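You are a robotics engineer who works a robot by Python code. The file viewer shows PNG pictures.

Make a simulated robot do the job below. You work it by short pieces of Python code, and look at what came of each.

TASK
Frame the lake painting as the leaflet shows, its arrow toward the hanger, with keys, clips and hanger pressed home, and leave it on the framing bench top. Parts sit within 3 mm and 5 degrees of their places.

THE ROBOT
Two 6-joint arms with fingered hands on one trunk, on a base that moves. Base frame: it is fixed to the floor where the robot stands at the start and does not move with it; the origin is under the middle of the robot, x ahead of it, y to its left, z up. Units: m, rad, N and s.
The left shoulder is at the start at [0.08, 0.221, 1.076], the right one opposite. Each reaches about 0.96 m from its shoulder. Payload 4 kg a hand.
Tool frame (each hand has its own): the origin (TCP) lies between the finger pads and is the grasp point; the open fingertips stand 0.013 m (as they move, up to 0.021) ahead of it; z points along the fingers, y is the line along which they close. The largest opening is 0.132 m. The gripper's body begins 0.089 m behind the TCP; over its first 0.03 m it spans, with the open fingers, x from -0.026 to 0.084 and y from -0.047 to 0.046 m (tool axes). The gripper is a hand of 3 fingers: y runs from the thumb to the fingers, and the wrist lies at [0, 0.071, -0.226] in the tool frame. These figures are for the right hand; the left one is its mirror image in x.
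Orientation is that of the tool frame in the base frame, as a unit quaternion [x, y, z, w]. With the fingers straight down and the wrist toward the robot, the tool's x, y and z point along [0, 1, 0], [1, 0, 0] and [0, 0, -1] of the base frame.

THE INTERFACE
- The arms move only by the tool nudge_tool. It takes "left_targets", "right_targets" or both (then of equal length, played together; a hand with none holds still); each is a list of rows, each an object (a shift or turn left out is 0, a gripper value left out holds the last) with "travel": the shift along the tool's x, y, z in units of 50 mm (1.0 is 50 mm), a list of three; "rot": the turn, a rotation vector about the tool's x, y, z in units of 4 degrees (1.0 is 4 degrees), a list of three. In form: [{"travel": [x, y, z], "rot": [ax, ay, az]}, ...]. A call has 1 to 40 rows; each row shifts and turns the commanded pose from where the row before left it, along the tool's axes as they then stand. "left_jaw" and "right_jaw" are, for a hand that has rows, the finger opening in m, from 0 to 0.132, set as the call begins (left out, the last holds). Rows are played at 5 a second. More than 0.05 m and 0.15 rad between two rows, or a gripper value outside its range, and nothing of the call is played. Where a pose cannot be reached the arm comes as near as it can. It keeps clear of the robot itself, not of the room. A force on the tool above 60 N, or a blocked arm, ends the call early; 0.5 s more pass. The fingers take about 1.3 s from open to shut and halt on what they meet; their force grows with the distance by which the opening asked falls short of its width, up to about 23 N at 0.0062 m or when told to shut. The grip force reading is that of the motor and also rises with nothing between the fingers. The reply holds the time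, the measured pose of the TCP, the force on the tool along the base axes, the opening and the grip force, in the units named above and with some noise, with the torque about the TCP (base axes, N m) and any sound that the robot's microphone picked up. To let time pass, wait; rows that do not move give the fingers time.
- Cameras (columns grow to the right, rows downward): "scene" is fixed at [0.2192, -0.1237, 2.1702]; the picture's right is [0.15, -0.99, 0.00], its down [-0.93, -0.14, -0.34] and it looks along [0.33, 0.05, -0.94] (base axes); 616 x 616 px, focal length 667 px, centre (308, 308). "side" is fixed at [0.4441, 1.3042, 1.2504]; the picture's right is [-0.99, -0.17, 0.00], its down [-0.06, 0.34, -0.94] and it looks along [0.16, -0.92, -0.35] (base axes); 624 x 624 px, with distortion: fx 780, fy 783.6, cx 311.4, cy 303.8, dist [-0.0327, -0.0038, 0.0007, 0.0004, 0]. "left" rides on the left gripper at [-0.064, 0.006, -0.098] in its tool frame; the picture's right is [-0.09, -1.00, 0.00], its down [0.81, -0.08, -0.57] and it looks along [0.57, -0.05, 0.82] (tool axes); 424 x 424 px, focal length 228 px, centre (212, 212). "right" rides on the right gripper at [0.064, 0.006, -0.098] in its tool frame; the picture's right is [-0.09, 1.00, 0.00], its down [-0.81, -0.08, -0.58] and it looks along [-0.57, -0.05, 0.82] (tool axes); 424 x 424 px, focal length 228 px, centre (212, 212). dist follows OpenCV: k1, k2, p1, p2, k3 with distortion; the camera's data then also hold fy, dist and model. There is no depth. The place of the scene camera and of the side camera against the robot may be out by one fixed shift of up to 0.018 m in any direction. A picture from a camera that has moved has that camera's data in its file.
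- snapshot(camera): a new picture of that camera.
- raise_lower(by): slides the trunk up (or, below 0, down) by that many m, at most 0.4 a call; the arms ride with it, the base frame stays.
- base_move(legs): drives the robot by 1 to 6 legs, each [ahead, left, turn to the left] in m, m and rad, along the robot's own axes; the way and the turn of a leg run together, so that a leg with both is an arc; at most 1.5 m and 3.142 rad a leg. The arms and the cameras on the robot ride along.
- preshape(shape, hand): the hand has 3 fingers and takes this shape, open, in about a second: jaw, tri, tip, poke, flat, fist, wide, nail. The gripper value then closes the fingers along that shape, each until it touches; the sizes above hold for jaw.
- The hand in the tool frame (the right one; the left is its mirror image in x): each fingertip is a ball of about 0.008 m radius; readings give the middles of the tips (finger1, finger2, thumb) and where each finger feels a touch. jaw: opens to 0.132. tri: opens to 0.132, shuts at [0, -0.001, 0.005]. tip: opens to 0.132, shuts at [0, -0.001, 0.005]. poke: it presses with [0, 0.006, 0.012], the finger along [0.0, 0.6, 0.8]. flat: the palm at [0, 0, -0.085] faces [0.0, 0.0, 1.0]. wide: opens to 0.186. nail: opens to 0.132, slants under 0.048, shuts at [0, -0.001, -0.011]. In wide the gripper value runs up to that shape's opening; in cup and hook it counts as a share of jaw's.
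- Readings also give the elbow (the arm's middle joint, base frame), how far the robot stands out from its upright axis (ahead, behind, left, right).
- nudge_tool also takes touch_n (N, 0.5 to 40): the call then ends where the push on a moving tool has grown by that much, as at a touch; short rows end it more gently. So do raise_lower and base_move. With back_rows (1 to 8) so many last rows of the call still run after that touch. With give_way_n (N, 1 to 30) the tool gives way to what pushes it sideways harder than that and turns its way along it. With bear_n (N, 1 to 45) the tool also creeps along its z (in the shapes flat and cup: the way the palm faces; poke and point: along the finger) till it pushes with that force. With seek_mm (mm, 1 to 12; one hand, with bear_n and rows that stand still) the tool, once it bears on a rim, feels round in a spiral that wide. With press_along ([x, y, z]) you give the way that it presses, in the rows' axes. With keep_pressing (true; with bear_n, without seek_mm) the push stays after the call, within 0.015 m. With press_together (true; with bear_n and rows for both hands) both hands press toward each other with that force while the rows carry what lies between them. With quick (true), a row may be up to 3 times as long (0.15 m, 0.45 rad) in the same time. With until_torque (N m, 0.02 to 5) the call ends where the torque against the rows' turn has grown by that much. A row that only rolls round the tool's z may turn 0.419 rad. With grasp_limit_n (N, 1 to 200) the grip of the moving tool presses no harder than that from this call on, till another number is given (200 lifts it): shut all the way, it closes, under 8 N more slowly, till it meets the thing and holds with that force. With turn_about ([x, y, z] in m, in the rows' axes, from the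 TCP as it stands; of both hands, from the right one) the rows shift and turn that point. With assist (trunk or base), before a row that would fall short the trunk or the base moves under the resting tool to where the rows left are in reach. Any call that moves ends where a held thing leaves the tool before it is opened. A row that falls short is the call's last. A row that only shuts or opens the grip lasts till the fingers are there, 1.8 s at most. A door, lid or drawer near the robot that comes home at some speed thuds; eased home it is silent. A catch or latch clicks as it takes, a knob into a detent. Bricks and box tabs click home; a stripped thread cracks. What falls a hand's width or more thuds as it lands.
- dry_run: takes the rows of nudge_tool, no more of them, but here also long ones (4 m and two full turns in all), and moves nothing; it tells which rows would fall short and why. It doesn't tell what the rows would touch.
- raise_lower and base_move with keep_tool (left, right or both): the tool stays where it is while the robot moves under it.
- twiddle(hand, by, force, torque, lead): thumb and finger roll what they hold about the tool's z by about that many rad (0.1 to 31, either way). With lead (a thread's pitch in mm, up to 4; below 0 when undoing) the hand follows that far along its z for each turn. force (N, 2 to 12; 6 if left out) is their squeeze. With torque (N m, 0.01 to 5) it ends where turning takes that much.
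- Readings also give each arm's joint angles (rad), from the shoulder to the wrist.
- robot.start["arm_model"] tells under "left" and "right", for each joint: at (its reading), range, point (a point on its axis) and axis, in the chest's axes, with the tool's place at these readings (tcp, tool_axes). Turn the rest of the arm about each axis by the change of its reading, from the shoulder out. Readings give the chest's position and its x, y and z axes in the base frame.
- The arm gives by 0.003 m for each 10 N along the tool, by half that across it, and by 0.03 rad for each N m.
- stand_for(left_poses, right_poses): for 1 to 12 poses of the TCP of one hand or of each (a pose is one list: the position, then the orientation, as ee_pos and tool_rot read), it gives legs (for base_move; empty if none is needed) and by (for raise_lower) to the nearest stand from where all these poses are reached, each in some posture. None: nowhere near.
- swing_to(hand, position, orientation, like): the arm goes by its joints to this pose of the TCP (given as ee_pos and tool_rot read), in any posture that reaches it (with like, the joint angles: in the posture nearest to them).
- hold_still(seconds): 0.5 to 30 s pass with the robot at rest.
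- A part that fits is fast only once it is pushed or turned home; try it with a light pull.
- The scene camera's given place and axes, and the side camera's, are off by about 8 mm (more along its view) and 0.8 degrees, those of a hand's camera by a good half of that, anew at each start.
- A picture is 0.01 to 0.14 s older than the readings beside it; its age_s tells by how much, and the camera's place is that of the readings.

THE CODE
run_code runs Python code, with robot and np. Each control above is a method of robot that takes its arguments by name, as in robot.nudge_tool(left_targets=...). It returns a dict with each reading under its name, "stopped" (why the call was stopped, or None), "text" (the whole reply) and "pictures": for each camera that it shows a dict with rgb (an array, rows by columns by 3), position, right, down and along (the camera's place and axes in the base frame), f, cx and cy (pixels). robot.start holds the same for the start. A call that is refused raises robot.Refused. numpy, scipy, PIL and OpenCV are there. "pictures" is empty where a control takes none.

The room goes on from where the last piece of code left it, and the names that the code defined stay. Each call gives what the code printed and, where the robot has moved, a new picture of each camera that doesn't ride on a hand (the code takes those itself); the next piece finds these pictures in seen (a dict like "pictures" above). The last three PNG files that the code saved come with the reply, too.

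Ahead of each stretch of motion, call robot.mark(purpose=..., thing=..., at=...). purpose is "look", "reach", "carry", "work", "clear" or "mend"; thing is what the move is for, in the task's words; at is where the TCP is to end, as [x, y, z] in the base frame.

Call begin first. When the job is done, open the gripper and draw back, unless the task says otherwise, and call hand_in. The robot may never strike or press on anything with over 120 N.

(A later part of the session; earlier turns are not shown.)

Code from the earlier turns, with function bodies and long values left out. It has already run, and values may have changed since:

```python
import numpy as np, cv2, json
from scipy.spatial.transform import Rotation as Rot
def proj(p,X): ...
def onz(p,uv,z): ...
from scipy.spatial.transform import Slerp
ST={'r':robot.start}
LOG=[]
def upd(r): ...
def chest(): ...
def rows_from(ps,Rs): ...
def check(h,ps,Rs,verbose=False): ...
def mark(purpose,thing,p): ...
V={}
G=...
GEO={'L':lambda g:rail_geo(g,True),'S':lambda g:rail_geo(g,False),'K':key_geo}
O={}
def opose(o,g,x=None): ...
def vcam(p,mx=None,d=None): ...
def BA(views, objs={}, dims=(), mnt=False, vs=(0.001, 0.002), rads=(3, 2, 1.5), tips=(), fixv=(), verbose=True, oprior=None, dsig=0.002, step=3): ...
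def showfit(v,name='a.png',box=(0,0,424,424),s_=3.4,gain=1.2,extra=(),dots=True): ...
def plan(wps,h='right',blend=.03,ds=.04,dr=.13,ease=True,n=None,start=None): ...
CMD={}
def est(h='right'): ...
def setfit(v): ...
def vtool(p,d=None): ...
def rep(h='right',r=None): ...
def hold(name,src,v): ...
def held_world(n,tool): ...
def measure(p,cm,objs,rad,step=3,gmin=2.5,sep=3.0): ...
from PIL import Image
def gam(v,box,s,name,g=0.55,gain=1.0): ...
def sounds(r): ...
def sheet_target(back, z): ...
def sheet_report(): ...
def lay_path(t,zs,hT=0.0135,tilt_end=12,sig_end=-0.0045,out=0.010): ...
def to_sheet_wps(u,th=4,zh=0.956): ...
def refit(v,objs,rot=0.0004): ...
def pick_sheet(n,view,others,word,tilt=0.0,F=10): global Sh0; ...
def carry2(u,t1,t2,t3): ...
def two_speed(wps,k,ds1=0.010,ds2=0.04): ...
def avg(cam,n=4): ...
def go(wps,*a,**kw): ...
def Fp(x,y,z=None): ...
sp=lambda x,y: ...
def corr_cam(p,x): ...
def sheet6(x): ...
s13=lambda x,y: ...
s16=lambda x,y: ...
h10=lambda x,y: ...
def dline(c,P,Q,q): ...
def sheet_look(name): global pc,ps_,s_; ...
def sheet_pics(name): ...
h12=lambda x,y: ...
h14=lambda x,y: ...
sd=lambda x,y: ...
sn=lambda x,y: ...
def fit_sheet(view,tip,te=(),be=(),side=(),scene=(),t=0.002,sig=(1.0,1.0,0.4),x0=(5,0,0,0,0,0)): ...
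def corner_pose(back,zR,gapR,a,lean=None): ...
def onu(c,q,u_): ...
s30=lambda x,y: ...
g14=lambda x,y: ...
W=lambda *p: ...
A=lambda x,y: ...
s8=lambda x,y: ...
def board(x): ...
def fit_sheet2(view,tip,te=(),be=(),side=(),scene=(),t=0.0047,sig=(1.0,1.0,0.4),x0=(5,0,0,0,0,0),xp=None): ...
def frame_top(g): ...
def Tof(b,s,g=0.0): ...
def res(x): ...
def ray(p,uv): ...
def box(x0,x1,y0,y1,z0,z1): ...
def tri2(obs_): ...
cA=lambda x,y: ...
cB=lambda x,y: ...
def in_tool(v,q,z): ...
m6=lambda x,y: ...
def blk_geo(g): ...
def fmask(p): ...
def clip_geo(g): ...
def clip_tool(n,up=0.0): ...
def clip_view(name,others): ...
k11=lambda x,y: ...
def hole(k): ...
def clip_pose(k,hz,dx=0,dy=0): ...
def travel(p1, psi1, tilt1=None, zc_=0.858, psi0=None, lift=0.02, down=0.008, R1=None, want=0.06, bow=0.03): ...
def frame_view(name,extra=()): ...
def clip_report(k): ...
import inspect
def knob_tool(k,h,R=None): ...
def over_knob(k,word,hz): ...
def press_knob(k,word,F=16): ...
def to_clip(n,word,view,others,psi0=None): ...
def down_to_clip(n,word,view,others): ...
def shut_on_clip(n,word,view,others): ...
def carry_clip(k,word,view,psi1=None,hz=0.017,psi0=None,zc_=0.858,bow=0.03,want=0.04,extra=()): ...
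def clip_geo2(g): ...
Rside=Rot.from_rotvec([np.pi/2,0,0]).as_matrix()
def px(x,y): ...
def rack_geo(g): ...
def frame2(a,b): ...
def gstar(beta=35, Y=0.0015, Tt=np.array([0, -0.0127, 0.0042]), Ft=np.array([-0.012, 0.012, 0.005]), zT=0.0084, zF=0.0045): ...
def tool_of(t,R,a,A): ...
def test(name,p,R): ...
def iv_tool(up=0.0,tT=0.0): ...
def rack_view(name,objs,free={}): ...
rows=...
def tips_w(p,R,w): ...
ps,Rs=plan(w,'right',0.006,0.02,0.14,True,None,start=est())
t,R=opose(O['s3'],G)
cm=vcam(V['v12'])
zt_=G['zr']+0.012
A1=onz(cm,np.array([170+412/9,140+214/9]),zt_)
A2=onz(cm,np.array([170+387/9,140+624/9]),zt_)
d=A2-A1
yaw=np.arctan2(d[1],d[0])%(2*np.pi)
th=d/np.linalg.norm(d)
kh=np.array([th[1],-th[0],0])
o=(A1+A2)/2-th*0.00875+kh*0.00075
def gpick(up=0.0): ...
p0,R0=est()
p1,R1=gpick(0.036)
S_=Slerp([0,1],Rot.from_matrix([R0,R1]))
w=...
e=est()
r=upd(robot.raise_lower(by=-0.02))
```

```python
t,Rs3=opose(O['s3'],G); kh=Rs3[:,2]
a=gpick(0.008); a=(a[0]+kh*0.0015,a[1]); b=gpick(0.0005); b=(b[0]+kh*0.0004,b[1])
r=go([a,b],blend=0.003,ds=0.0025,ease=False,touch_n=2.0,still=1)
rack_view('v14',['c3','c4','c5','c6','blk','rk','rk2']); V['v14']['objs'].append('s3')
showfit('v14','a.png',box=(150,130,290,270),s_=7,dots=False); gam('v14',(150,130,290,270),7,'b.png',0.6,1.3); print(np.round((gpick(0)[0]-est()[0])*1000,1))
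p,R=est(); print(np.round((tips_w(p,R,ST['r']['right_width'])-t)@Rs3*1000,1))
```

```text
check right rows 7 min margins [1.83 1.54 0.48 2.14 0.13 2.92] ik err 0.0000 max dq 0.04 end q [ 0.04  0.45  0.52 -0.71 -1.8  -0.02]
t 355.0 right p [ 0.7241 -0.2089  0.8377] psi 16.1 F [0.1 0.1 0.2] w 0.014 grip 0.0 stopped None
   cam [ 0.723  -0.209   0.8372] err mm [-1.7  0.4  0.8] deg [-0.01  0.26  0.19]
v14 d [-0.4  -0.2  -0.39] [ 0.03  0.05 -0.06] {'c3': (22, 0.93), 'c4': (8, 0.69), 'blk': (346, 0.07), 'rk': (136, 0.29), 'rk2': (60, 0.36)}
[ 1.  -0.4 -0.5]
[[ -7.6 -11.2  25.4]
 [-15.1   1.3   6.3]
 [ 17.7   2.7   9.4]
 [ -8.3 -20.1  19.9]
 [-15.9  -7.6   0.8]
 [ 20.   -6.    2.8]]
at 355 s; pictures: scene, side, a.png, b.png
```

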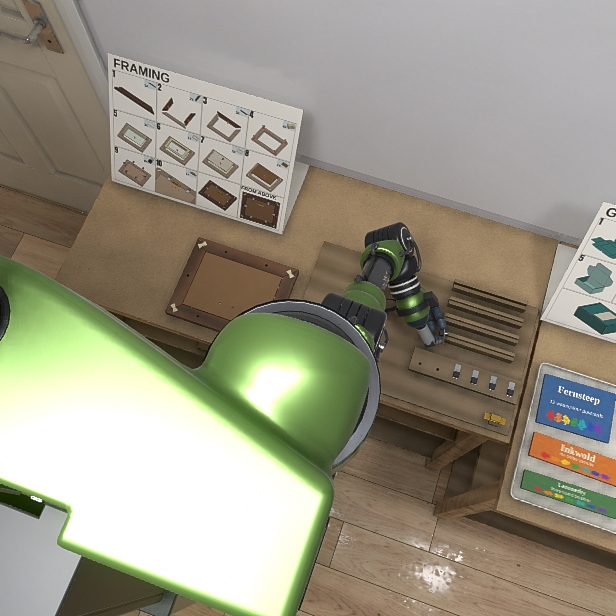

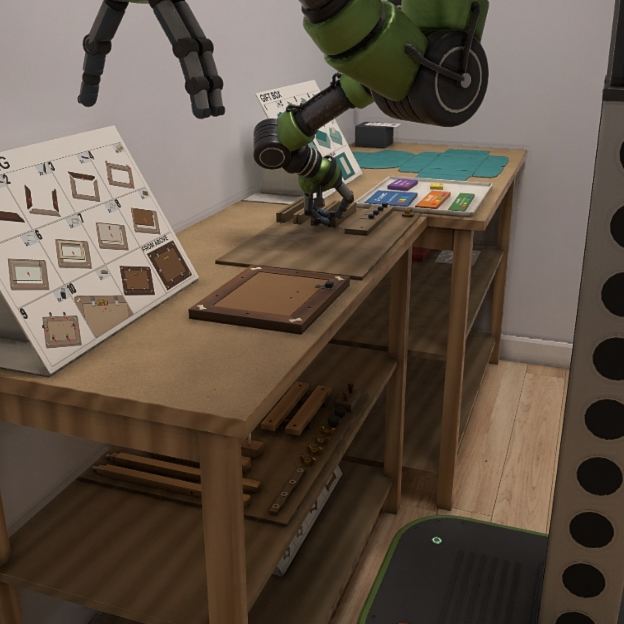

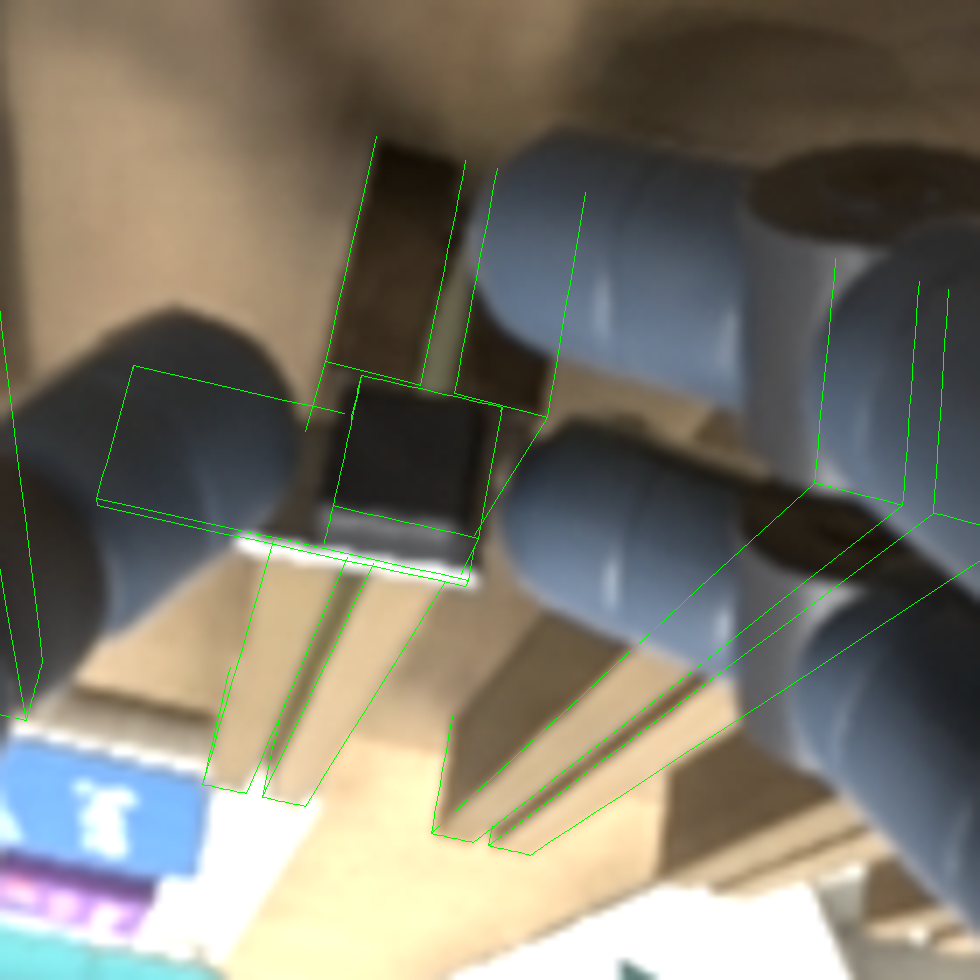

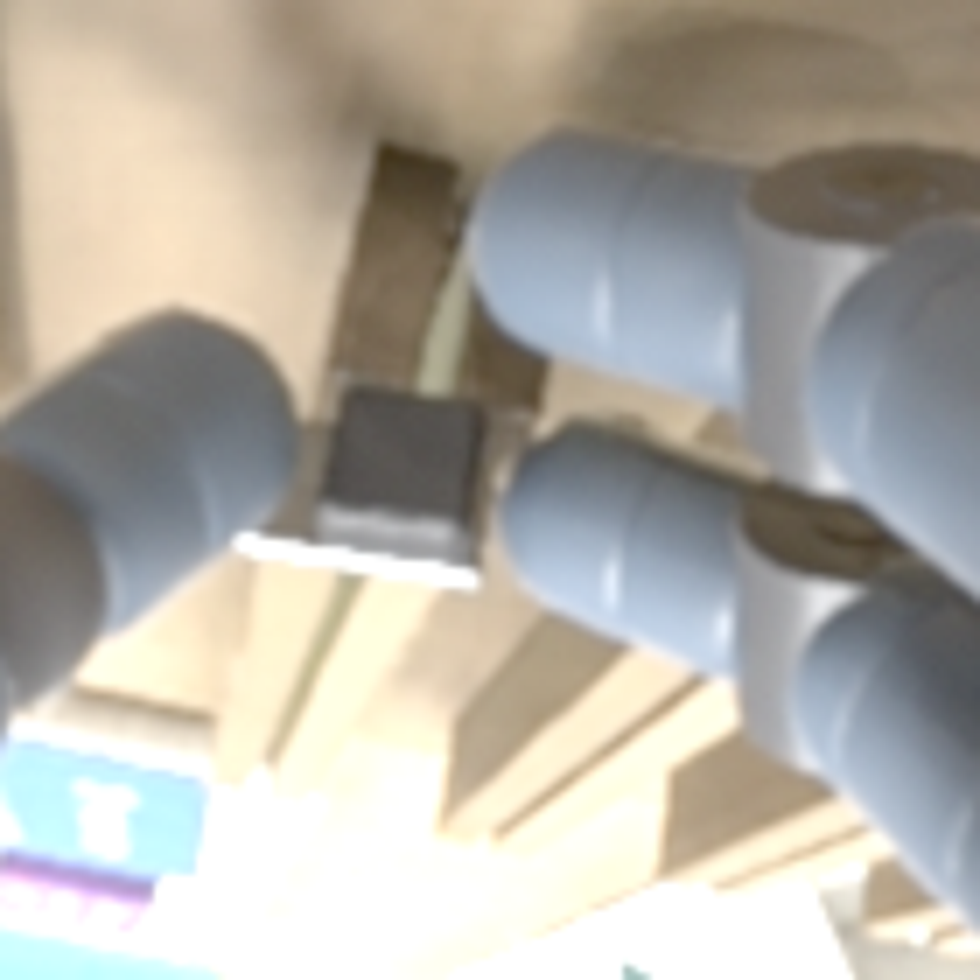

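```python
p0,R0=est(); d=np.array([0.0002,-0.0005,-0.0007])
mark('mend','pinch clip 2 by its knob',p0+d)
rows=[{'travel':list(R0.T@d/0.05),'rot':[0,0,0]}]+[{'travel':[0,0,0],'rot':[0,0,0]}]*5
r=upd(robot.nudge_tool(right_targets=rows,right_jaw=0.003,grasp_limit_n=5)); CMD[('right',len(LOG))]=(p0+d,R0); rep(); print(r['right_fingertips'])
rack_view('v15',['c3','c4','c5','c6','blk','rk','rk2']); V['v15']['objs'].append('s3')
showfit('v15','a.png',box=(150,130,290,270),s_=7,dots=False); gam('v15',(150,130,290,270),7,'b.png',0.6,1.3); print(np.round((gpick(0)[0]-est()[0])*1000,1))
p,R=est(); print(np.round((np.array(r['right_fingertips'])@R.T+p-t)@Rs3*1000,1))
```

```text
t 356.8 right p [ 0.7245 -0.208   0.839 ] psi 16.1 F [1.  0.1 1.6] w 0.0071 grip 5.5 stopped None
    {'right_touch': [None, [-0.0092, 0.0078, 0.008], [-0.0036, -0.0066, 0.0061]]}
[[0.0121, 0.0082, 0.0046], [-0.0122, 0.0123, 0.0057], [0.0008, -0.0106, 0.0026]]
v15 d [ 0.48 -0.27 -0.35] [ 0.02  0.01 -0.06] {'c3': (22, 0.98), 'c4': (6, 0.74), 'blk': (346, 0.07), 'rk': (91, 0.25), 'rk2': (56, 0.26)}
[ 0.4  0.  -0.3]
[[ -1.7  -9.6  23.7]
 [-13.1   1.2   4.8]
 [ 12.4   2.2  11.7]]
at 357 s; pictures: scene, side, a.png, b.png
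```

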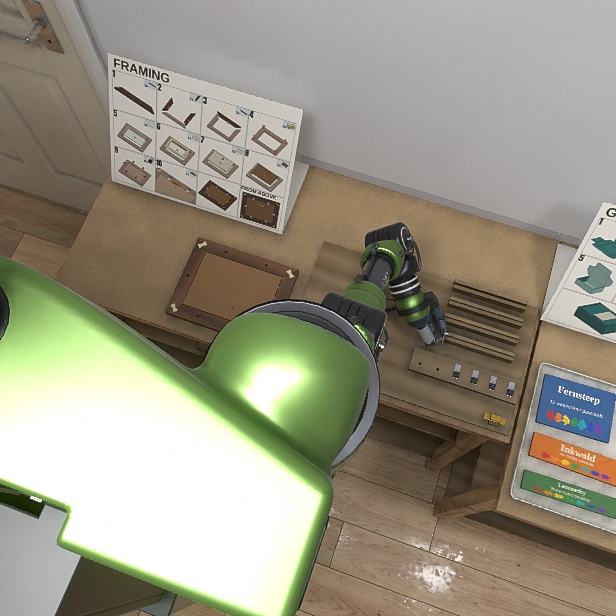

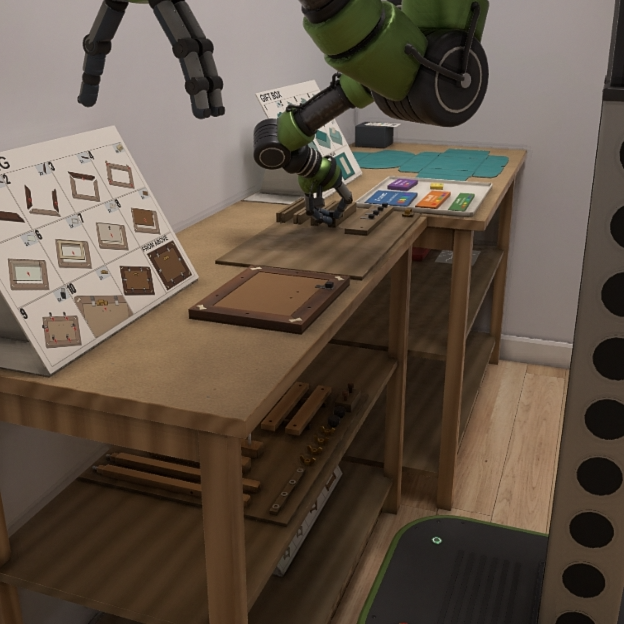

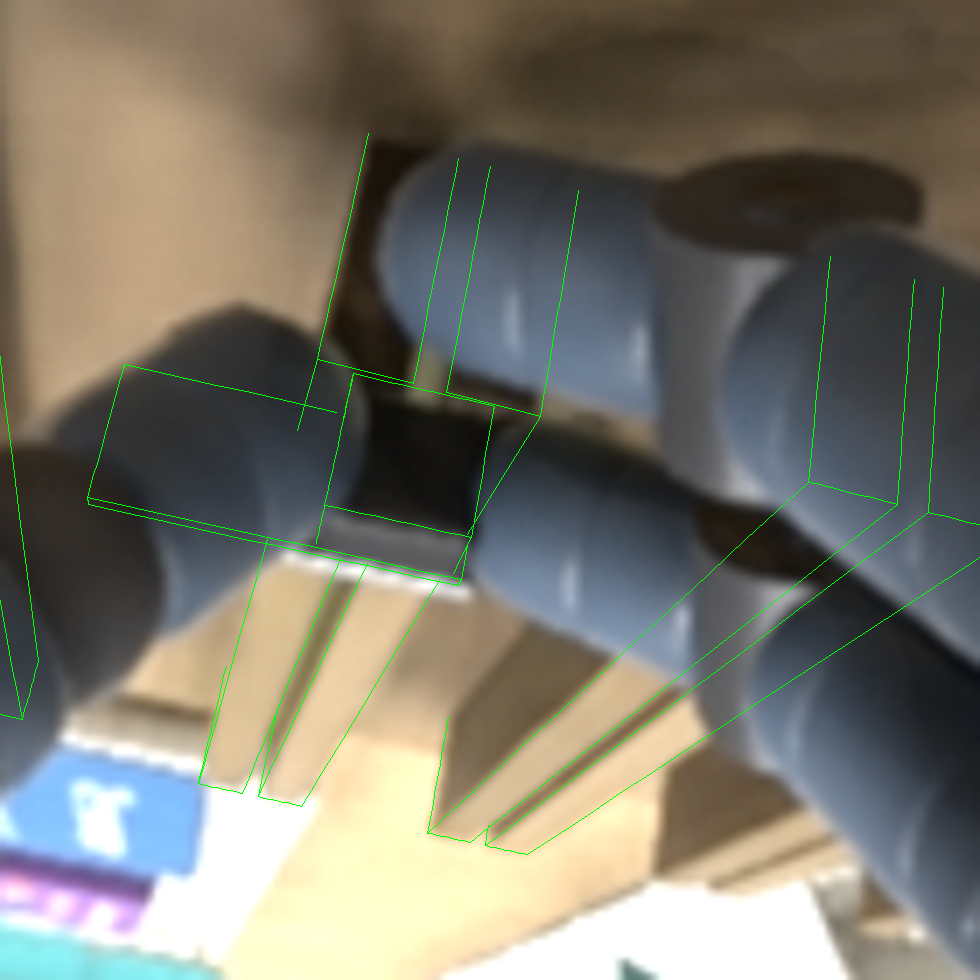

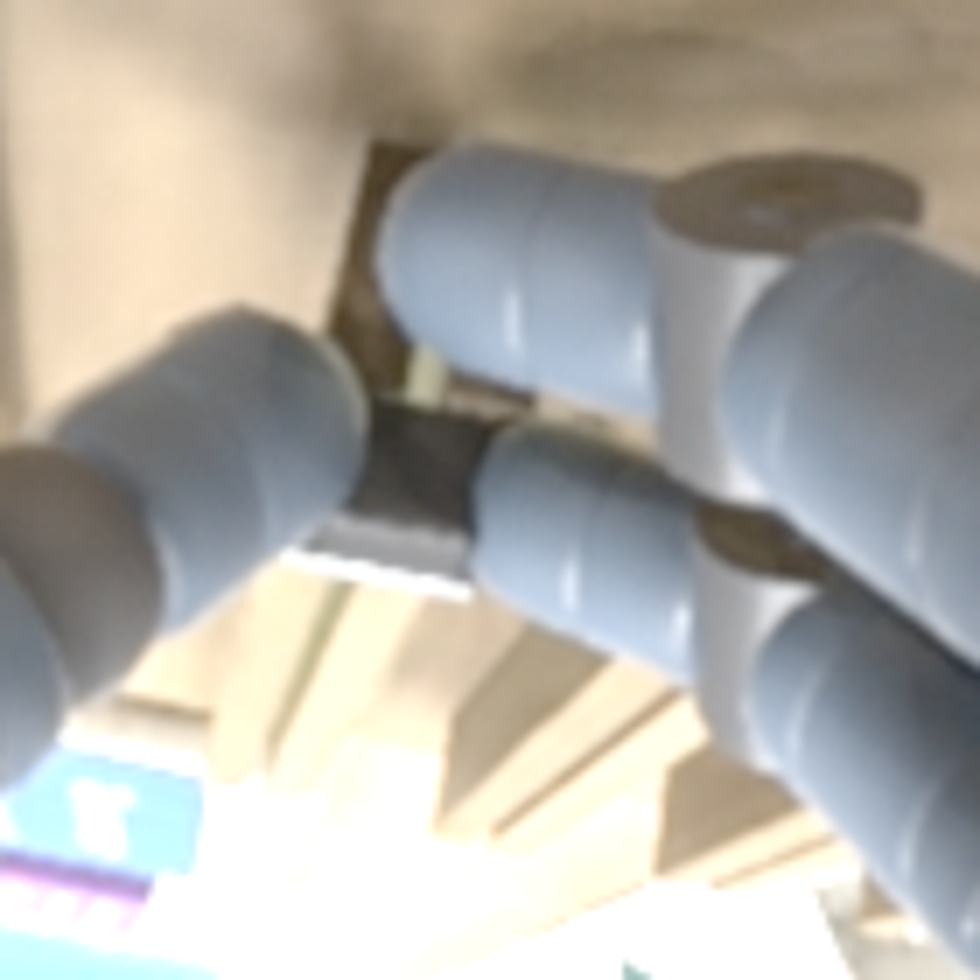

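```python
O['s4']=dict(O['s3']); O['s4']['x']=O['s3']['x'].copy(); O['s4']['x'][0]-=0.0005; O['s4']['x'][2]+=0.0008
V['v15']['objs'][-1]='s4'
BA(['v15'],{'s4':[0,1,2,3,4,5]},vs=(0.001,0.0005),step=1,rads=(2.5,2,1.5,1.2),oprior={'s4':[.001,.001,.001,.1,.05,.05]})
showfit('v15','a.png',box=(180,160,250,230),s_=14,gain=1.8)
t,Rc=opose(O['s4'],G); p,R=vtool(V['v15'])
print('tips',np.round((np.array(ST['r']['right_fingertips'])@R.T+p-t)@Rc*1000,1))
print('touch',np.round((np.array(ST['r']['right_touch'][1:])@R.T+p-t)@Rc*1000,1))
gam('v15',(180,160,250,230),14,'b.png',0.5,1.4);gam('v14',(180,160,250,230),14,'c.png',0.5,1.4)
```

```text
s4 [ 727.66 -225.19    6.97] [ -4.21   1.45 183.19] +- [ 0.32  0.78  0.38 14.92 29.43 41.33]
v15 d [ 0.48 -0.3  -0.38] [ 0.02  0.02 -0.07] {'c3': (21, 0.95), 'c4': (7, 0.73), 'blk': (400, 0.06), 'rk': (108, 0.21), 'rk2': (78, 0.21), 's4': (27, 0.13)}
tips [[ -1.7  -8.8  25.1]
 [-12.6   0.9   5.3]
 [ 12.9   1.7  12.4]]
touch [[-7.3 -1.6  5.6]
 [ 8.   0.   7.9]]
at 357 s; pictures: a.png, b.png, c.png
```

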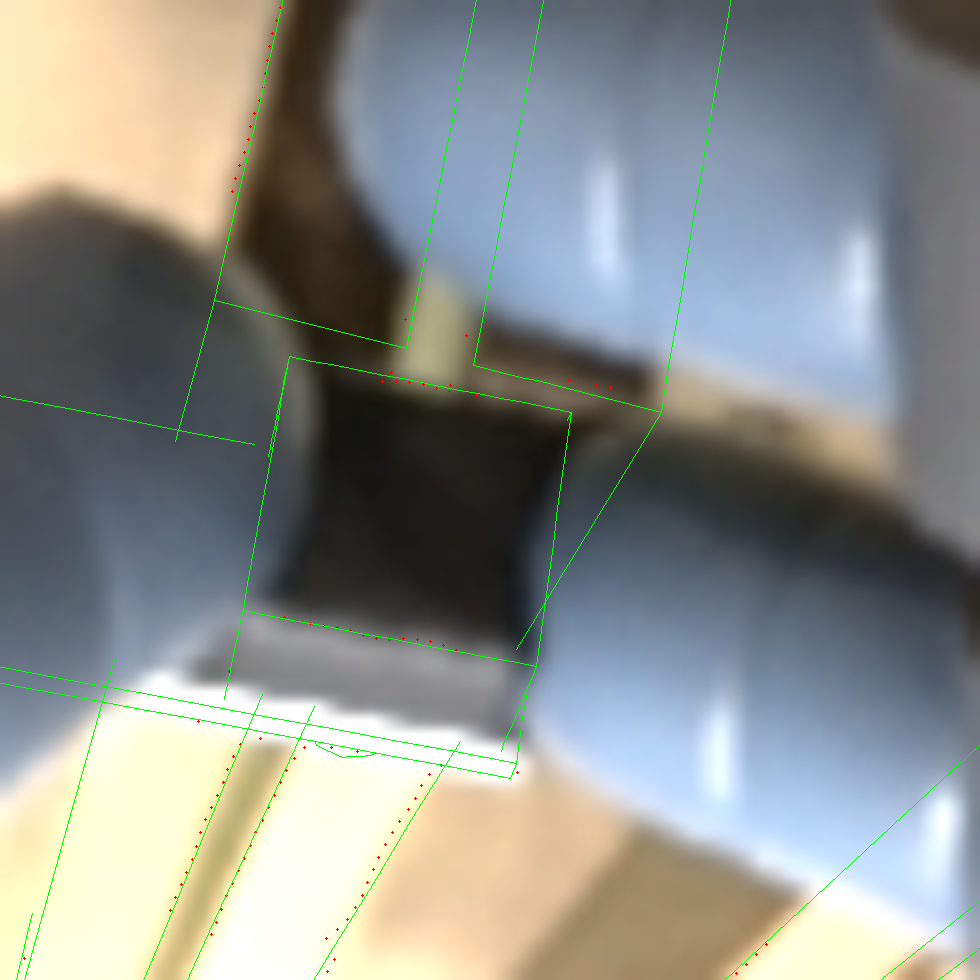

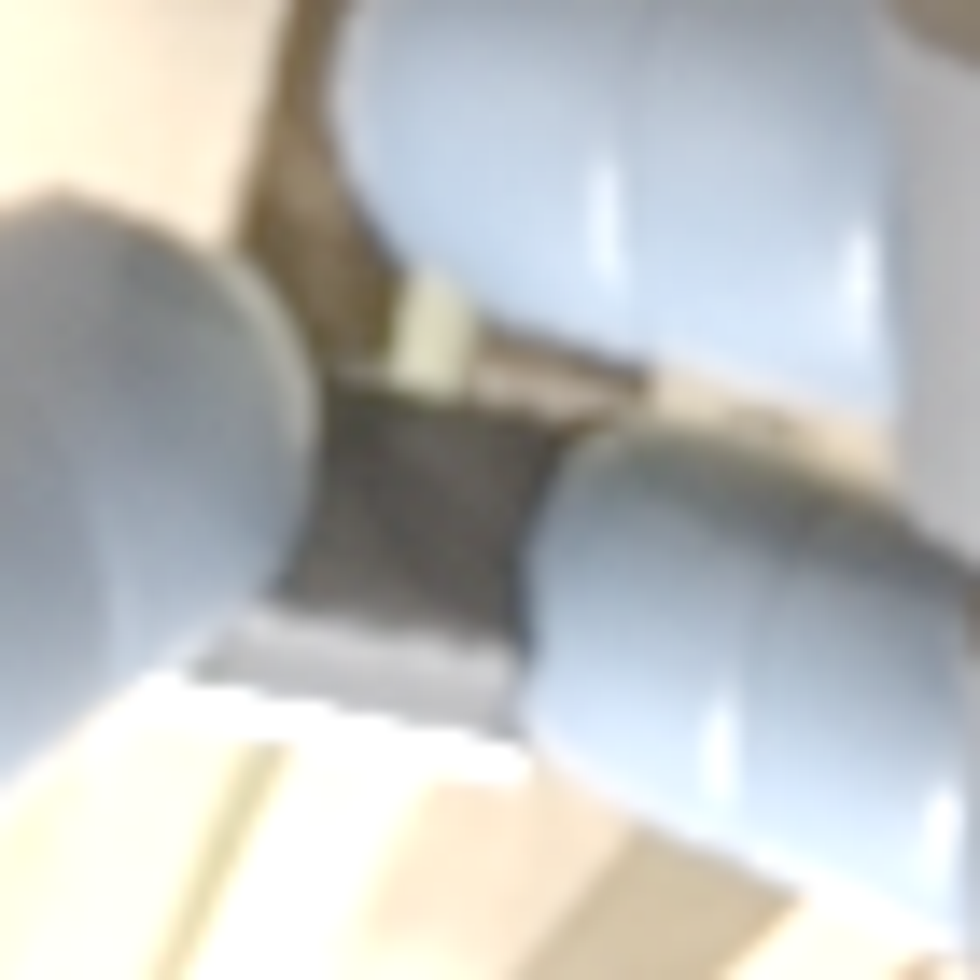

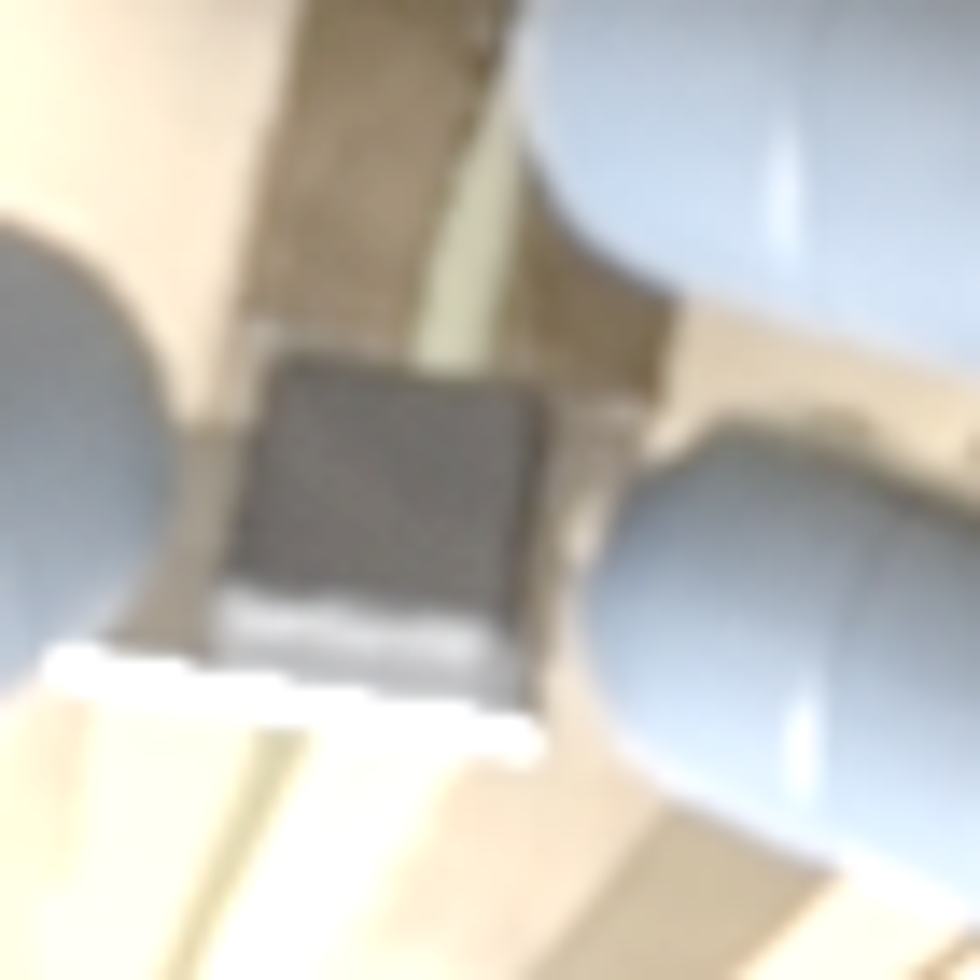

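```python
hold('Ch','s4','v15')
p0,R0=est(); mark('mend','lift clip 2 off the rack',p0+[0,0,0.026])
r=go([(p0+[0,0,0.026],R0)],ds=0.006,still=0); print(r['right_fingertips'])
rack_view('v16',['c3','c4','c5','c6','blk','rk','rk2']); V['v16']['objs'].append('Ch')
showfit('v16','a.png',box=(180,160,250,230),s_=14,gain=1.8,dots=False); gam('v16',(180,160,250,230),14,'b.png',0.6,1.2)
t,Rc=opose(O['Ch'],G)
print('tips',np.round((np.array(ST['r']['right_fingertips'])-t)@Rc*1000,1))
if ST['r'].get('right_touch'): print('touch',[None if x is None else np.round((np.array(x)-t)@Rc*1000,1) for x in ST['r']['right_touch']])
```

```text
check right rows 6 min margins [1.83 1.51 0.47 2.12 0.09 2.87] ik err 0.0000 max dq 0.07 end q [ 0.04  0.36  0.77 -0.74 -1.92 -0.13]
t 358.4 right p [ 0.7241 -0.2092  0.8638] psi 16.1 F [-1.1  0.2  0.5] w 0.0063 grip 2.9 stopped None
    {'right_touch': [None, [-0.0107, 0.0057, 0.0065], [-0.0036, -0.0065, 0.0055]]}
   cam [ 0.7232 -0.2097  0.8625] err mm [-1.2  0.   0.3] deg [0.01 0.06 0.18]
[[0.0122, 0.0087, 0.0042], [-0.0125, 0.0105, 0.0052], [-0.0005, -0.0116, 0.0035]]
v16 d [-0.34  0.23  0.08] [-0.02 -0.01 -0.04] {'c3': (19, 0.64), 'c4': (15, 0.64), 'c5': (6, 0.46), 'blk': (377, 0.11), 'rk': (122, 0.35), 'rk2': (74, 0.36)}
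tips [[ -2.1  -8.6  25.5]
 [-11.    1.8   4.8]
 [ 13.5   1.8  10.6]]
touch [None, array([-5.8,  0.8,  4.6]), array([7.8, 0.5, 8.2])]
at 358 s; pictures: scene, side, a.png, b.png
```

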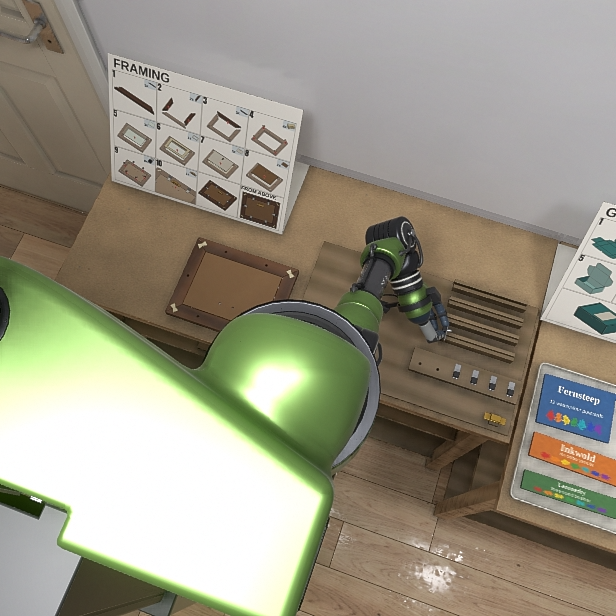

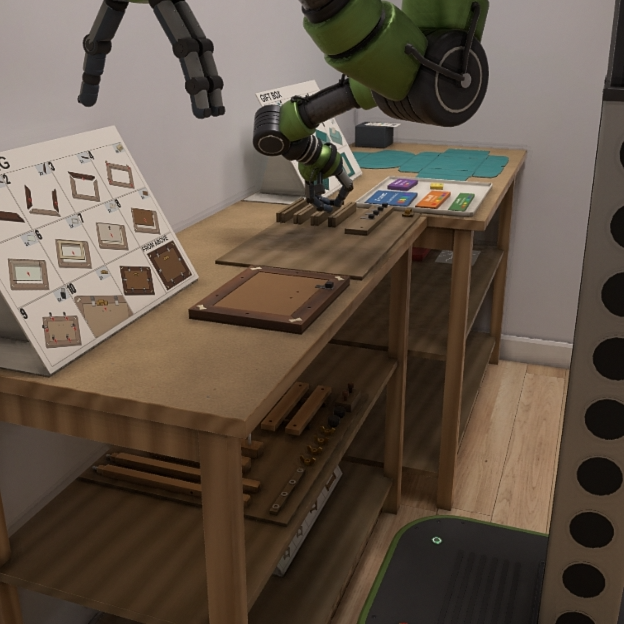

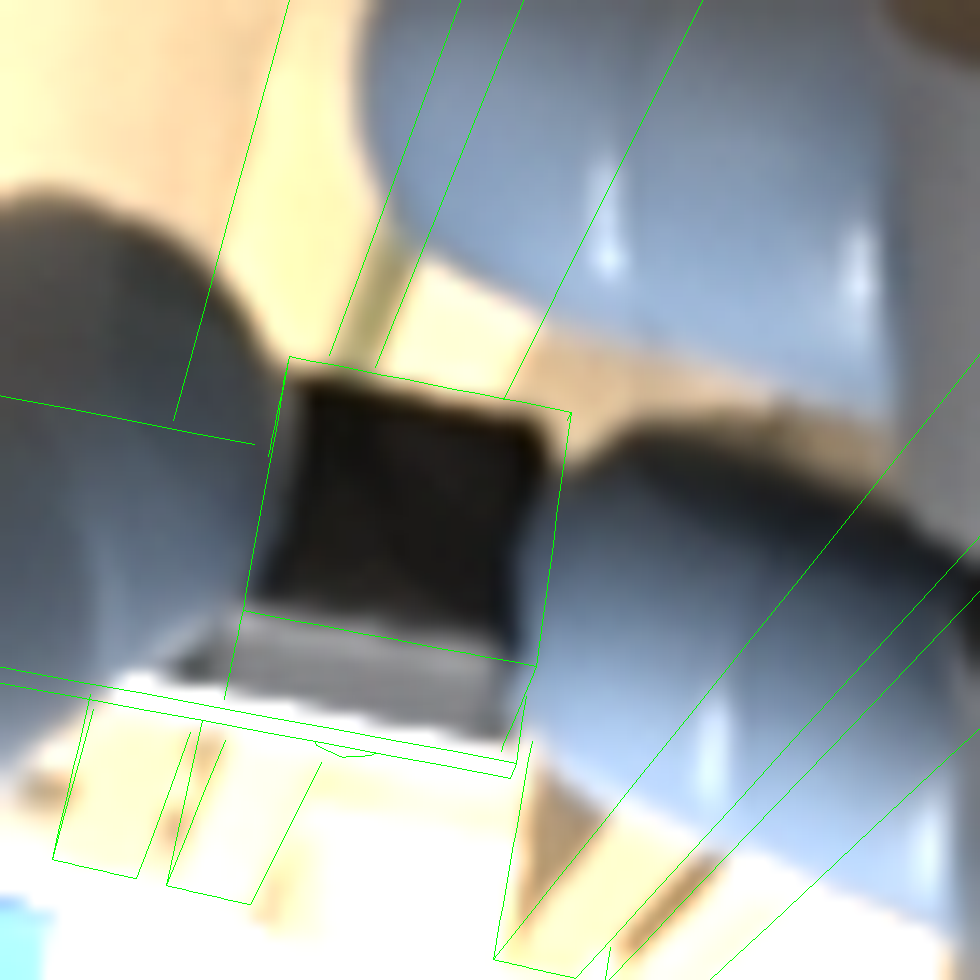

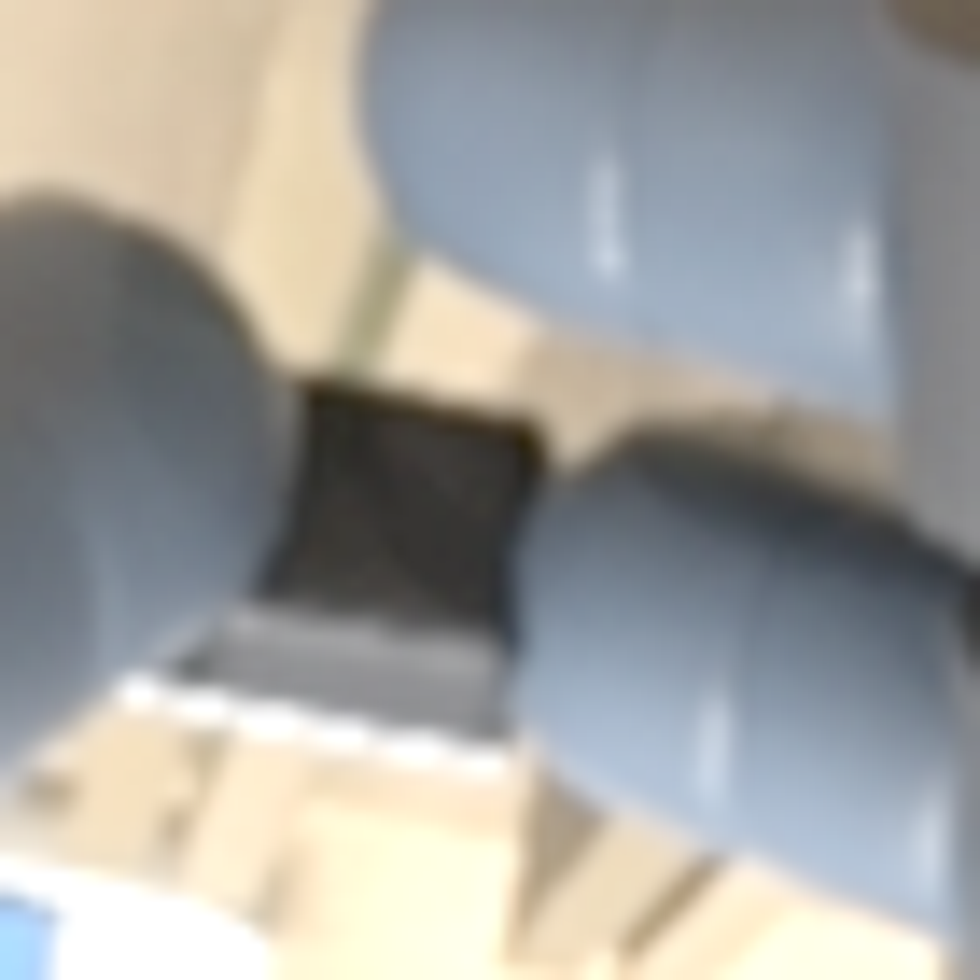

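```python
from scipy.ndimage import map_coordinates
def prof(v,t,R,ts=(-2.5e-3,-1e-3,0.5e-3,2e-3),tool=False):
    # grey profile across the knob, along the picture direction of the clip's y axis
    p=V[v]; cm=vcam(p)
    if tool: tp,tR=vtool(p); t=tp+tR@t; R=tR@R
    im=np.asarray(p['rgb']).astype(float).mean(2); s=np.arange(-22,22.01,0.1); out=[]
    P=lambda x:proj(cm,(t+R@np.array(x))[None])[0]
    d=P([0,0.003,0.008])-P([0,-0.003,0.008]); d/=np.linalg.norm(d)
    for a in ts:
        c=P([a,0,0.008]); q=c[None]+s[:,None]*d[None]
        out.append(map_coordinates(im,[q[:,1]-OFFS,q[:,0]-OFFS],order=3))
    c=P([0,0,0.008]); mod=[(P(x)-c)@d for x in ([0,-0.0056,0.008],[0,0.0056,0.008],[0,0.006,-0.00075],[0,0.0024,-0.0105])]
    return s,np.mean(out,0),np.round(mod,2)
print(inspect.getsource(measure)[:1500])
OFFS=0.5
t3,R3=opose(O['s3'],G); t3=t3+R3[:,0]*0.0007
tc,Rc=opose(O['Ch'],G); O['Ch']['x'][:3]=tc+Rc[:,0]*0.001; tc,Rc=opose(O['Ch'],G)
import cv2
img=np.full((600,1000,3),255,np.uint8)
for (v,t,R,tl),col in zip([('v14',t3,R3,False),('v13',t3,R3,False),('v16',tc,Rc,True)],[(255,0,0),(255,150,0),(0,0,255)]):
    s,g,mod=prof(v,t,R,tool=tl); print(v,mod)
    pts=np.c_[500+s*22,590-g*2.2].astype(np.int32); cv2.polylines(img,[pts],False,col,1)
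    for m in mod: cv2.line(img,(int(500+m*22),0),(int(500+m*22),600),col,1)
Image.fromarray(img).save('a.png')
```

```text
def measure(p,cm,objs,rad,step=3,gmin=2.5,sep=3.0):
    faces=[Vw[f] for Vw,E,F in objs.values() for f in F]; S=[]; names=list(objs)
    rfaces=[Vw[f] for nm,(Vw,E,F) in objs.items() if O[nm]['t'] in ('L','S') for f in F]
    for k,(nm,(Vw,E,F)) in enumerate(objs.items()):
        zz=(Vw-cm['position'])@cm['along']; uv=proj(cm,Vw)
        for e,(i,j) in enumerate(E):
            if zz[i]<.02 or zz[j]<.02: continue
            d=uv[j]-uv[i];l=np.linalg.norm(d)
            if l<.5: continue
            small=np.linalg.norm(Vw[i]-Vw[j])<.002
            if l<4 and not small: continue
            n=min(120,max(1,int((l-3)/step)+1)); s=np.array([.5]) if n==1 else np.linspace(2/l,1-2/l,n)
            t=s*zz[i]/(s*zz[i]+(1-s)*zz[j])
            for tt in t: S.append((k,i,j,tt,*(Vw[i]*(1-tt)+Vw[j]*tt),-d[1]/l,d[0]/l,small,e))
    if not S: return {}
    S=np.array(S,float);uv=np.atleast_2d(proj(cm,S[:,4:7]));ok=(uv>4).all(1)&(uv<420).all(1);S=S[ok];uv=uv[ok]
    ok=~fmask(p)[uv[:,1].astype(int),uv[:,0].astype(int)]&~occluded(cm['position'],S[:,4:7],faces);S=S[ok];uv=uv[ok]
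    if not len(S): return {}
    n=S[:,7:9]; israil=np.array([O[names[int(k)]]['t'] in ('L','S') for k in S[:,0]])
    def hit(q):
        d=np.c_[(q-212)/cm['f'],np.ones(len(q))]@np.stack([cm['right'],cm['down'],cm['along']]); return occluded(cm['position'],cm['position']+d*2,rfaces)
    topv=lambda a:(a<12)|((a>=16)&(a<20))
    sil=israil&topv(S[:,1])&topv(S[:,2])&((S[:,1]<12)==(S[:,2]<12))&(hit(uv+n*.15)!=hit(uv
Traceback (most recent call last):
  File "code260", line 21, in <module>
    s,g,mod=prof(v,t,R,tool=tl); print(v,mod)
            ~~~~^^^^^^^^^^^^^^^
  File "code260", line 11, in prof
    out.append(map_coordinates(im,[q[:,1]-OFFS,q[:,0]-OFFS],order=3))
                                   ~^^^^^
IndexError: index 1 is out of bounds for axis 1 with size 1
at 358 s; pictures: none, as the robot has not moved
```

```python
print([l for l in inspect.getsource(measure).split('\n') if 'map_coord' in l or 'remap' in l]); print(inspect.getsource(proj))
def prof(v,t,R,ts=(-2.5e-3,-1e-3,0.5e-3,2e-3),tool=False):
    p=V[v]; cm=vcam(p)
    if tool: tp,tR=vtool(p); t=tp+tR@t; R=tR@R
    im=np.asarray(p['rgb']).astype(float).mean(2); s=np.arange(-22,22.01,0.1); out=[]
    P=lambda x:np.ravel(proj(cm,(t+R@np.array(x))[None]))
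    e=P([0.003,0,0.008])-P([-0.003,0,0.008]); e/=np.linalg.norm(e); d=np.array([-e[1],e[0]])
    if d@(P([0,0.003,0.008])-P([0,-0.003,0.008]))<0: d=-d
    for a in ts:
        c=P([a,0,0.008]); q=c[None]+s[:,None]*d[None]
        out.append(map_coordinates(im,[q[:,1]-OFFS,q[:,0]-OFFS],order=3))
    c=P([0,0,0.008]); mod=[(P(x)-c)@d for x in ([0,-0.0056,0.008],[0,0.0056,0.008],[0,0.006,-0.00075],[0,0.0024,-0.0105])]
    return s,np.mean(out,0),np.round(mod,2)
def plotprof(L,name='a.png'):
    img=np.full((600,1000,3),255,np.uint8)
    for (v,t,R,tl),col in zip(L,[(255,0,0),(255,150,0),(0,0,255),(0,160,0)]):
        s,g,mod=prof(v,t,R,tool=tl); print(v,mod)
        pts=np.c_[500+s*22,590-g*2.2].astype(np.int32); cv2.polylines(img,[pts],False,col,1)
        for m in mod: cv2.line(img,(int(500+m*22),0),(int(500+m*22),600),col,1)
    Image.fromarray(img).save(name)
plotprof([('v14',t3,R3,False),('v15',tc,Rc,True),('v16',tc,Rc,True)])
```

```text
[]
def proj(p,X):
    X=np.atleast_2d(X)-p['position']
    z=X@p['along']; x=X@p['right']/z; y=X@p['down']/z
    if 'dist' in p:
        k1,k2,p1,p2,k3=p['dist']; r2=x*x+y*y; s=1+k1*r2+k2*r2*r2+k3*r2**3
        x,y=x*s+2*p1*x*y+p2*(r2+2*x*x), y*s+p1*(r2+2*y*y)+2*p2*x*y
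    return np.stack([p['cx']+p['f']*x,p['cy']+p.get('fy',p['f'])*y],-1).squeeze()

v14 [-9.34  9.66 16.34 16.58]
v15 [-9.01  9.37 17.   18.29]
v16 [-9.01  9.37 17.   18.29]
at 358 s; pictures: a.png
```

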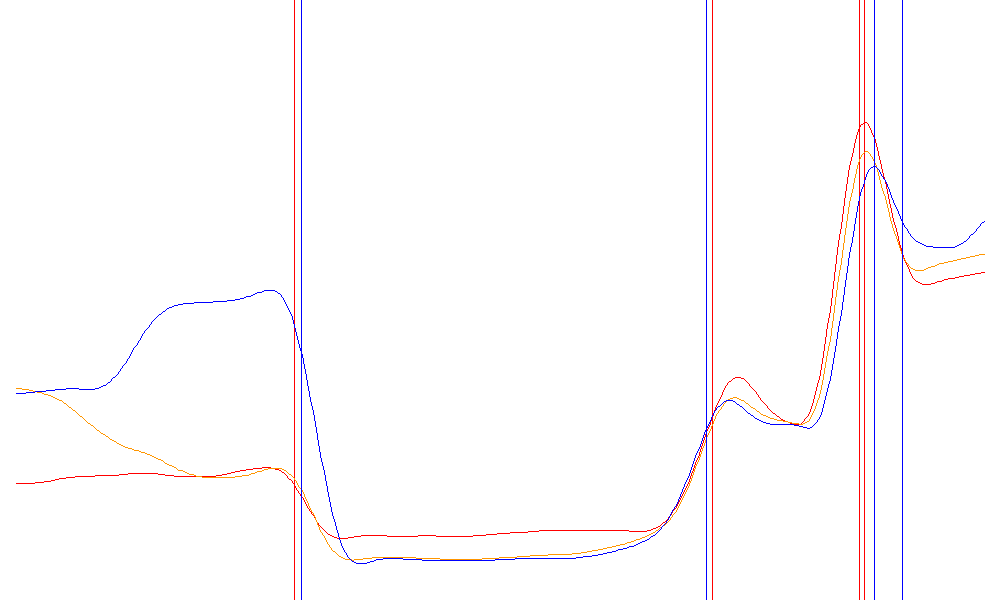

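```python
def adj_held(roll_deg=0,dt=0,dY=0,dZ=0,about=(0,0,0.008)):
    t,R=opose(O['Ch'],G); c=t+R@np.array(about); R2=R@Rot.from_rotvec([np.radians(roll_deg),0,0]).as_matrix()
    t2=c-R2@np.array(about)+R@np.array([dt,dY,dZ]); O['Ch']['x']=np.r_[t2,0,0,0]; O['Ch']['R0']=R2
adj_held(-0.9,dY=-0.00005); tc,Rc=opose(O['Ch'],G); print(prof('v16',tc,Rc,tool=True)[2])
p0,R0=est(); p1,R1=clip_pose('R',0.020); print(p0,p1,np.degrees(Rot.from_matrix(R1@R0.T).as_rotvec()))
S_=Slerp([0,1],Rot.from_matrix([R0,R1]))
def mk(zm=0.872):
    w=[]
    for k in (0.1,0.25,0.4,0.55,0.7,0.85,0.96):
        p=p0+(p1-p0)*k; p[2]=zm+(p1[2]+0.008-zm)*max(0,(k-0.6)/0.4); w.append((p,S_(min(1,k/0.96)).as_matrix()))
    return w+[(p1,R1)]
w=mk(); ps,Rs=plan(w,'right',0.008,0.025,0.11,True,None,start=est()); check('right',ps,Rs,verbose=True)
print([round(float(min(tips_w(p,R,0.005)[:,2].min(),(oworld_pts:=GEO['C2'](G)[0]@Rc.T+tc).dot(R[2]).min()+p[2])),4) for p,R in zip(ps,Rs)])
print(robot.dry_run(right_targets=rows_from(ps,Rs))['text'])
```

```text
[-9.09  9.44 16.84 17.88]
[ 0.7237 -0.2094  0.8626] [0.6723 0.1289 0.851 ] [ 73.289  -71.463  -71.3306]
[ 0.7237 -0.2094  0.8626] [ 0.0394  0.3559  0.772  -0.7398 -1.9184 -0.1324] 0.0
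[ 0.7223 -0.2005  0.8651] [ 0.039   0.3225  0.8574 -0.6922 -1.9439 -0.1322] 0.0
[ 0.7199 -0.1843  0.8696] [ 0.0395  0.2703  0.9908 -0.6023 -1.9823 -0.1158] 0.0
[ 0.7174 -0.168   0.872 ] [ 0.0414  0.2263  1.0964 -0.507  -2.005  -0.08  ] 0.0
[ 0.7149 -0.1518  0.872 ] [ 0.0443  0.1863  1.1816 -0.4077 -2.0112 -0.0305] 0.0
[ 0.7125 -0.1355  0.872 ] [ 0.0478  0.1459  1.26   -0.3076 -2.0075  0.0248] 0.0
[ 0.71   -0.1193  0.872 ] [ 0.0514  0.1046  1.3324 -0.208  -1.9928  0.0836] 0.0
[ 0.7075 -0.1031  0.872 ] [ 0.0548  0.0621  1.3989 -0.1101 -1.9666  0.1437] 0.0
[ 0.7051 -0.0868  0.872 ] [ 0.0574  0.0182  1.4595 -0.015  -1.9282  0.2029] 0.0
[ 0.7026 -0.0706  0.872 ] [ 0.0585 -0.027   1.5139  0.0762 -1.8773  0.2594] 0.0
[ 0.7001 -0.0543  0.872 ] [ 0.0574 -0.0735  1.5616  0.1631 -1.8138  0.3117] 0.0
[ 0.6977 -0.0381  0.872 ] [ 0.0532 -0.1207  1.6022  0.2456 -1.7378  0.3586] 0.0
[ 0.6952 -0.0219  0.8718] [ 0.0448 -0.1681  1.6344  0.3243 -1.6488  0.3994] 0.0
[ 0.6928 -0.0056  0.8709] [ 0.0307 -0.2145  1.6555  0.4002 -1.5452  0.4331] 0.0
[0.6903 0.0106 0.8698] [ 0.0091 -0.2591  1.6672  0.475  -1.4292  0.4599] 0.0
[0.6878 0.0269 0.8687] [-0.0221 -0.3007  1.6688  0.5507 -1.3004  0.4801] 0.0
[0.6854 0.0431 0.8673] [-0.0657 -0.3374  1.6585  0.6301 -1.1577  0.4928] 0.0
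[0.6829 0.0593 0.8657] [-0.1248 -0.3676  1.6366  0.7169 -1.001   0.4976] 0.0
[0.6804 0.0756 0.8641] [-0.2026 -0.3892  1.6029  0.8167 -0.8296  0.4912] 0.0
[0.678  0.0918 0.8626] [-0.3016 -0.4001  1.5567  0.9413 -0.6431  0.4639] 0.0
[0.6755 0.1081 0.861 ] [-0.4222 -0.3979  1.4972  1.1245 -0.4444  0.3825] 0.0
[0.6733 0.1228 0.8552] [-0.5227 -0.3779  1.4389  1.2775 -0.3168  0.2955] 0.0
[0.6723 0.1289 0.851 ] [-0.5547 -0.3657  1.4162  1.3009 -0.2871  0.2875] 0.0
check right rows 22 min margins [ 1.31  0.75  0.74  1.56 -0.    2.5 ] ik err 0.0000 max dq 0.20 end q [-0.55 -0.37  1.42  1.3  -0.29  0.29]
[0.841, 0.8439, 0.8492, 0.8526, 0.8537, 0.8549, 0.8531, 0.8514, 0.85, 0.8489, 0.848, 0.8474, 0.8469, 0.8458, 0.845, 0.8441, 0.842, 0.8399, 0.8381, 0.8364, 0.8349, 0.8292, 0.825]
every row is in reach
right fingertips at the last pose, as now bent (base frame): [[0.694, 0.0, 0.862], [0.684, -0.007, 0.842], [0.688, 0.018, 0.848]]
at 358 s; pictures: scene, side
```

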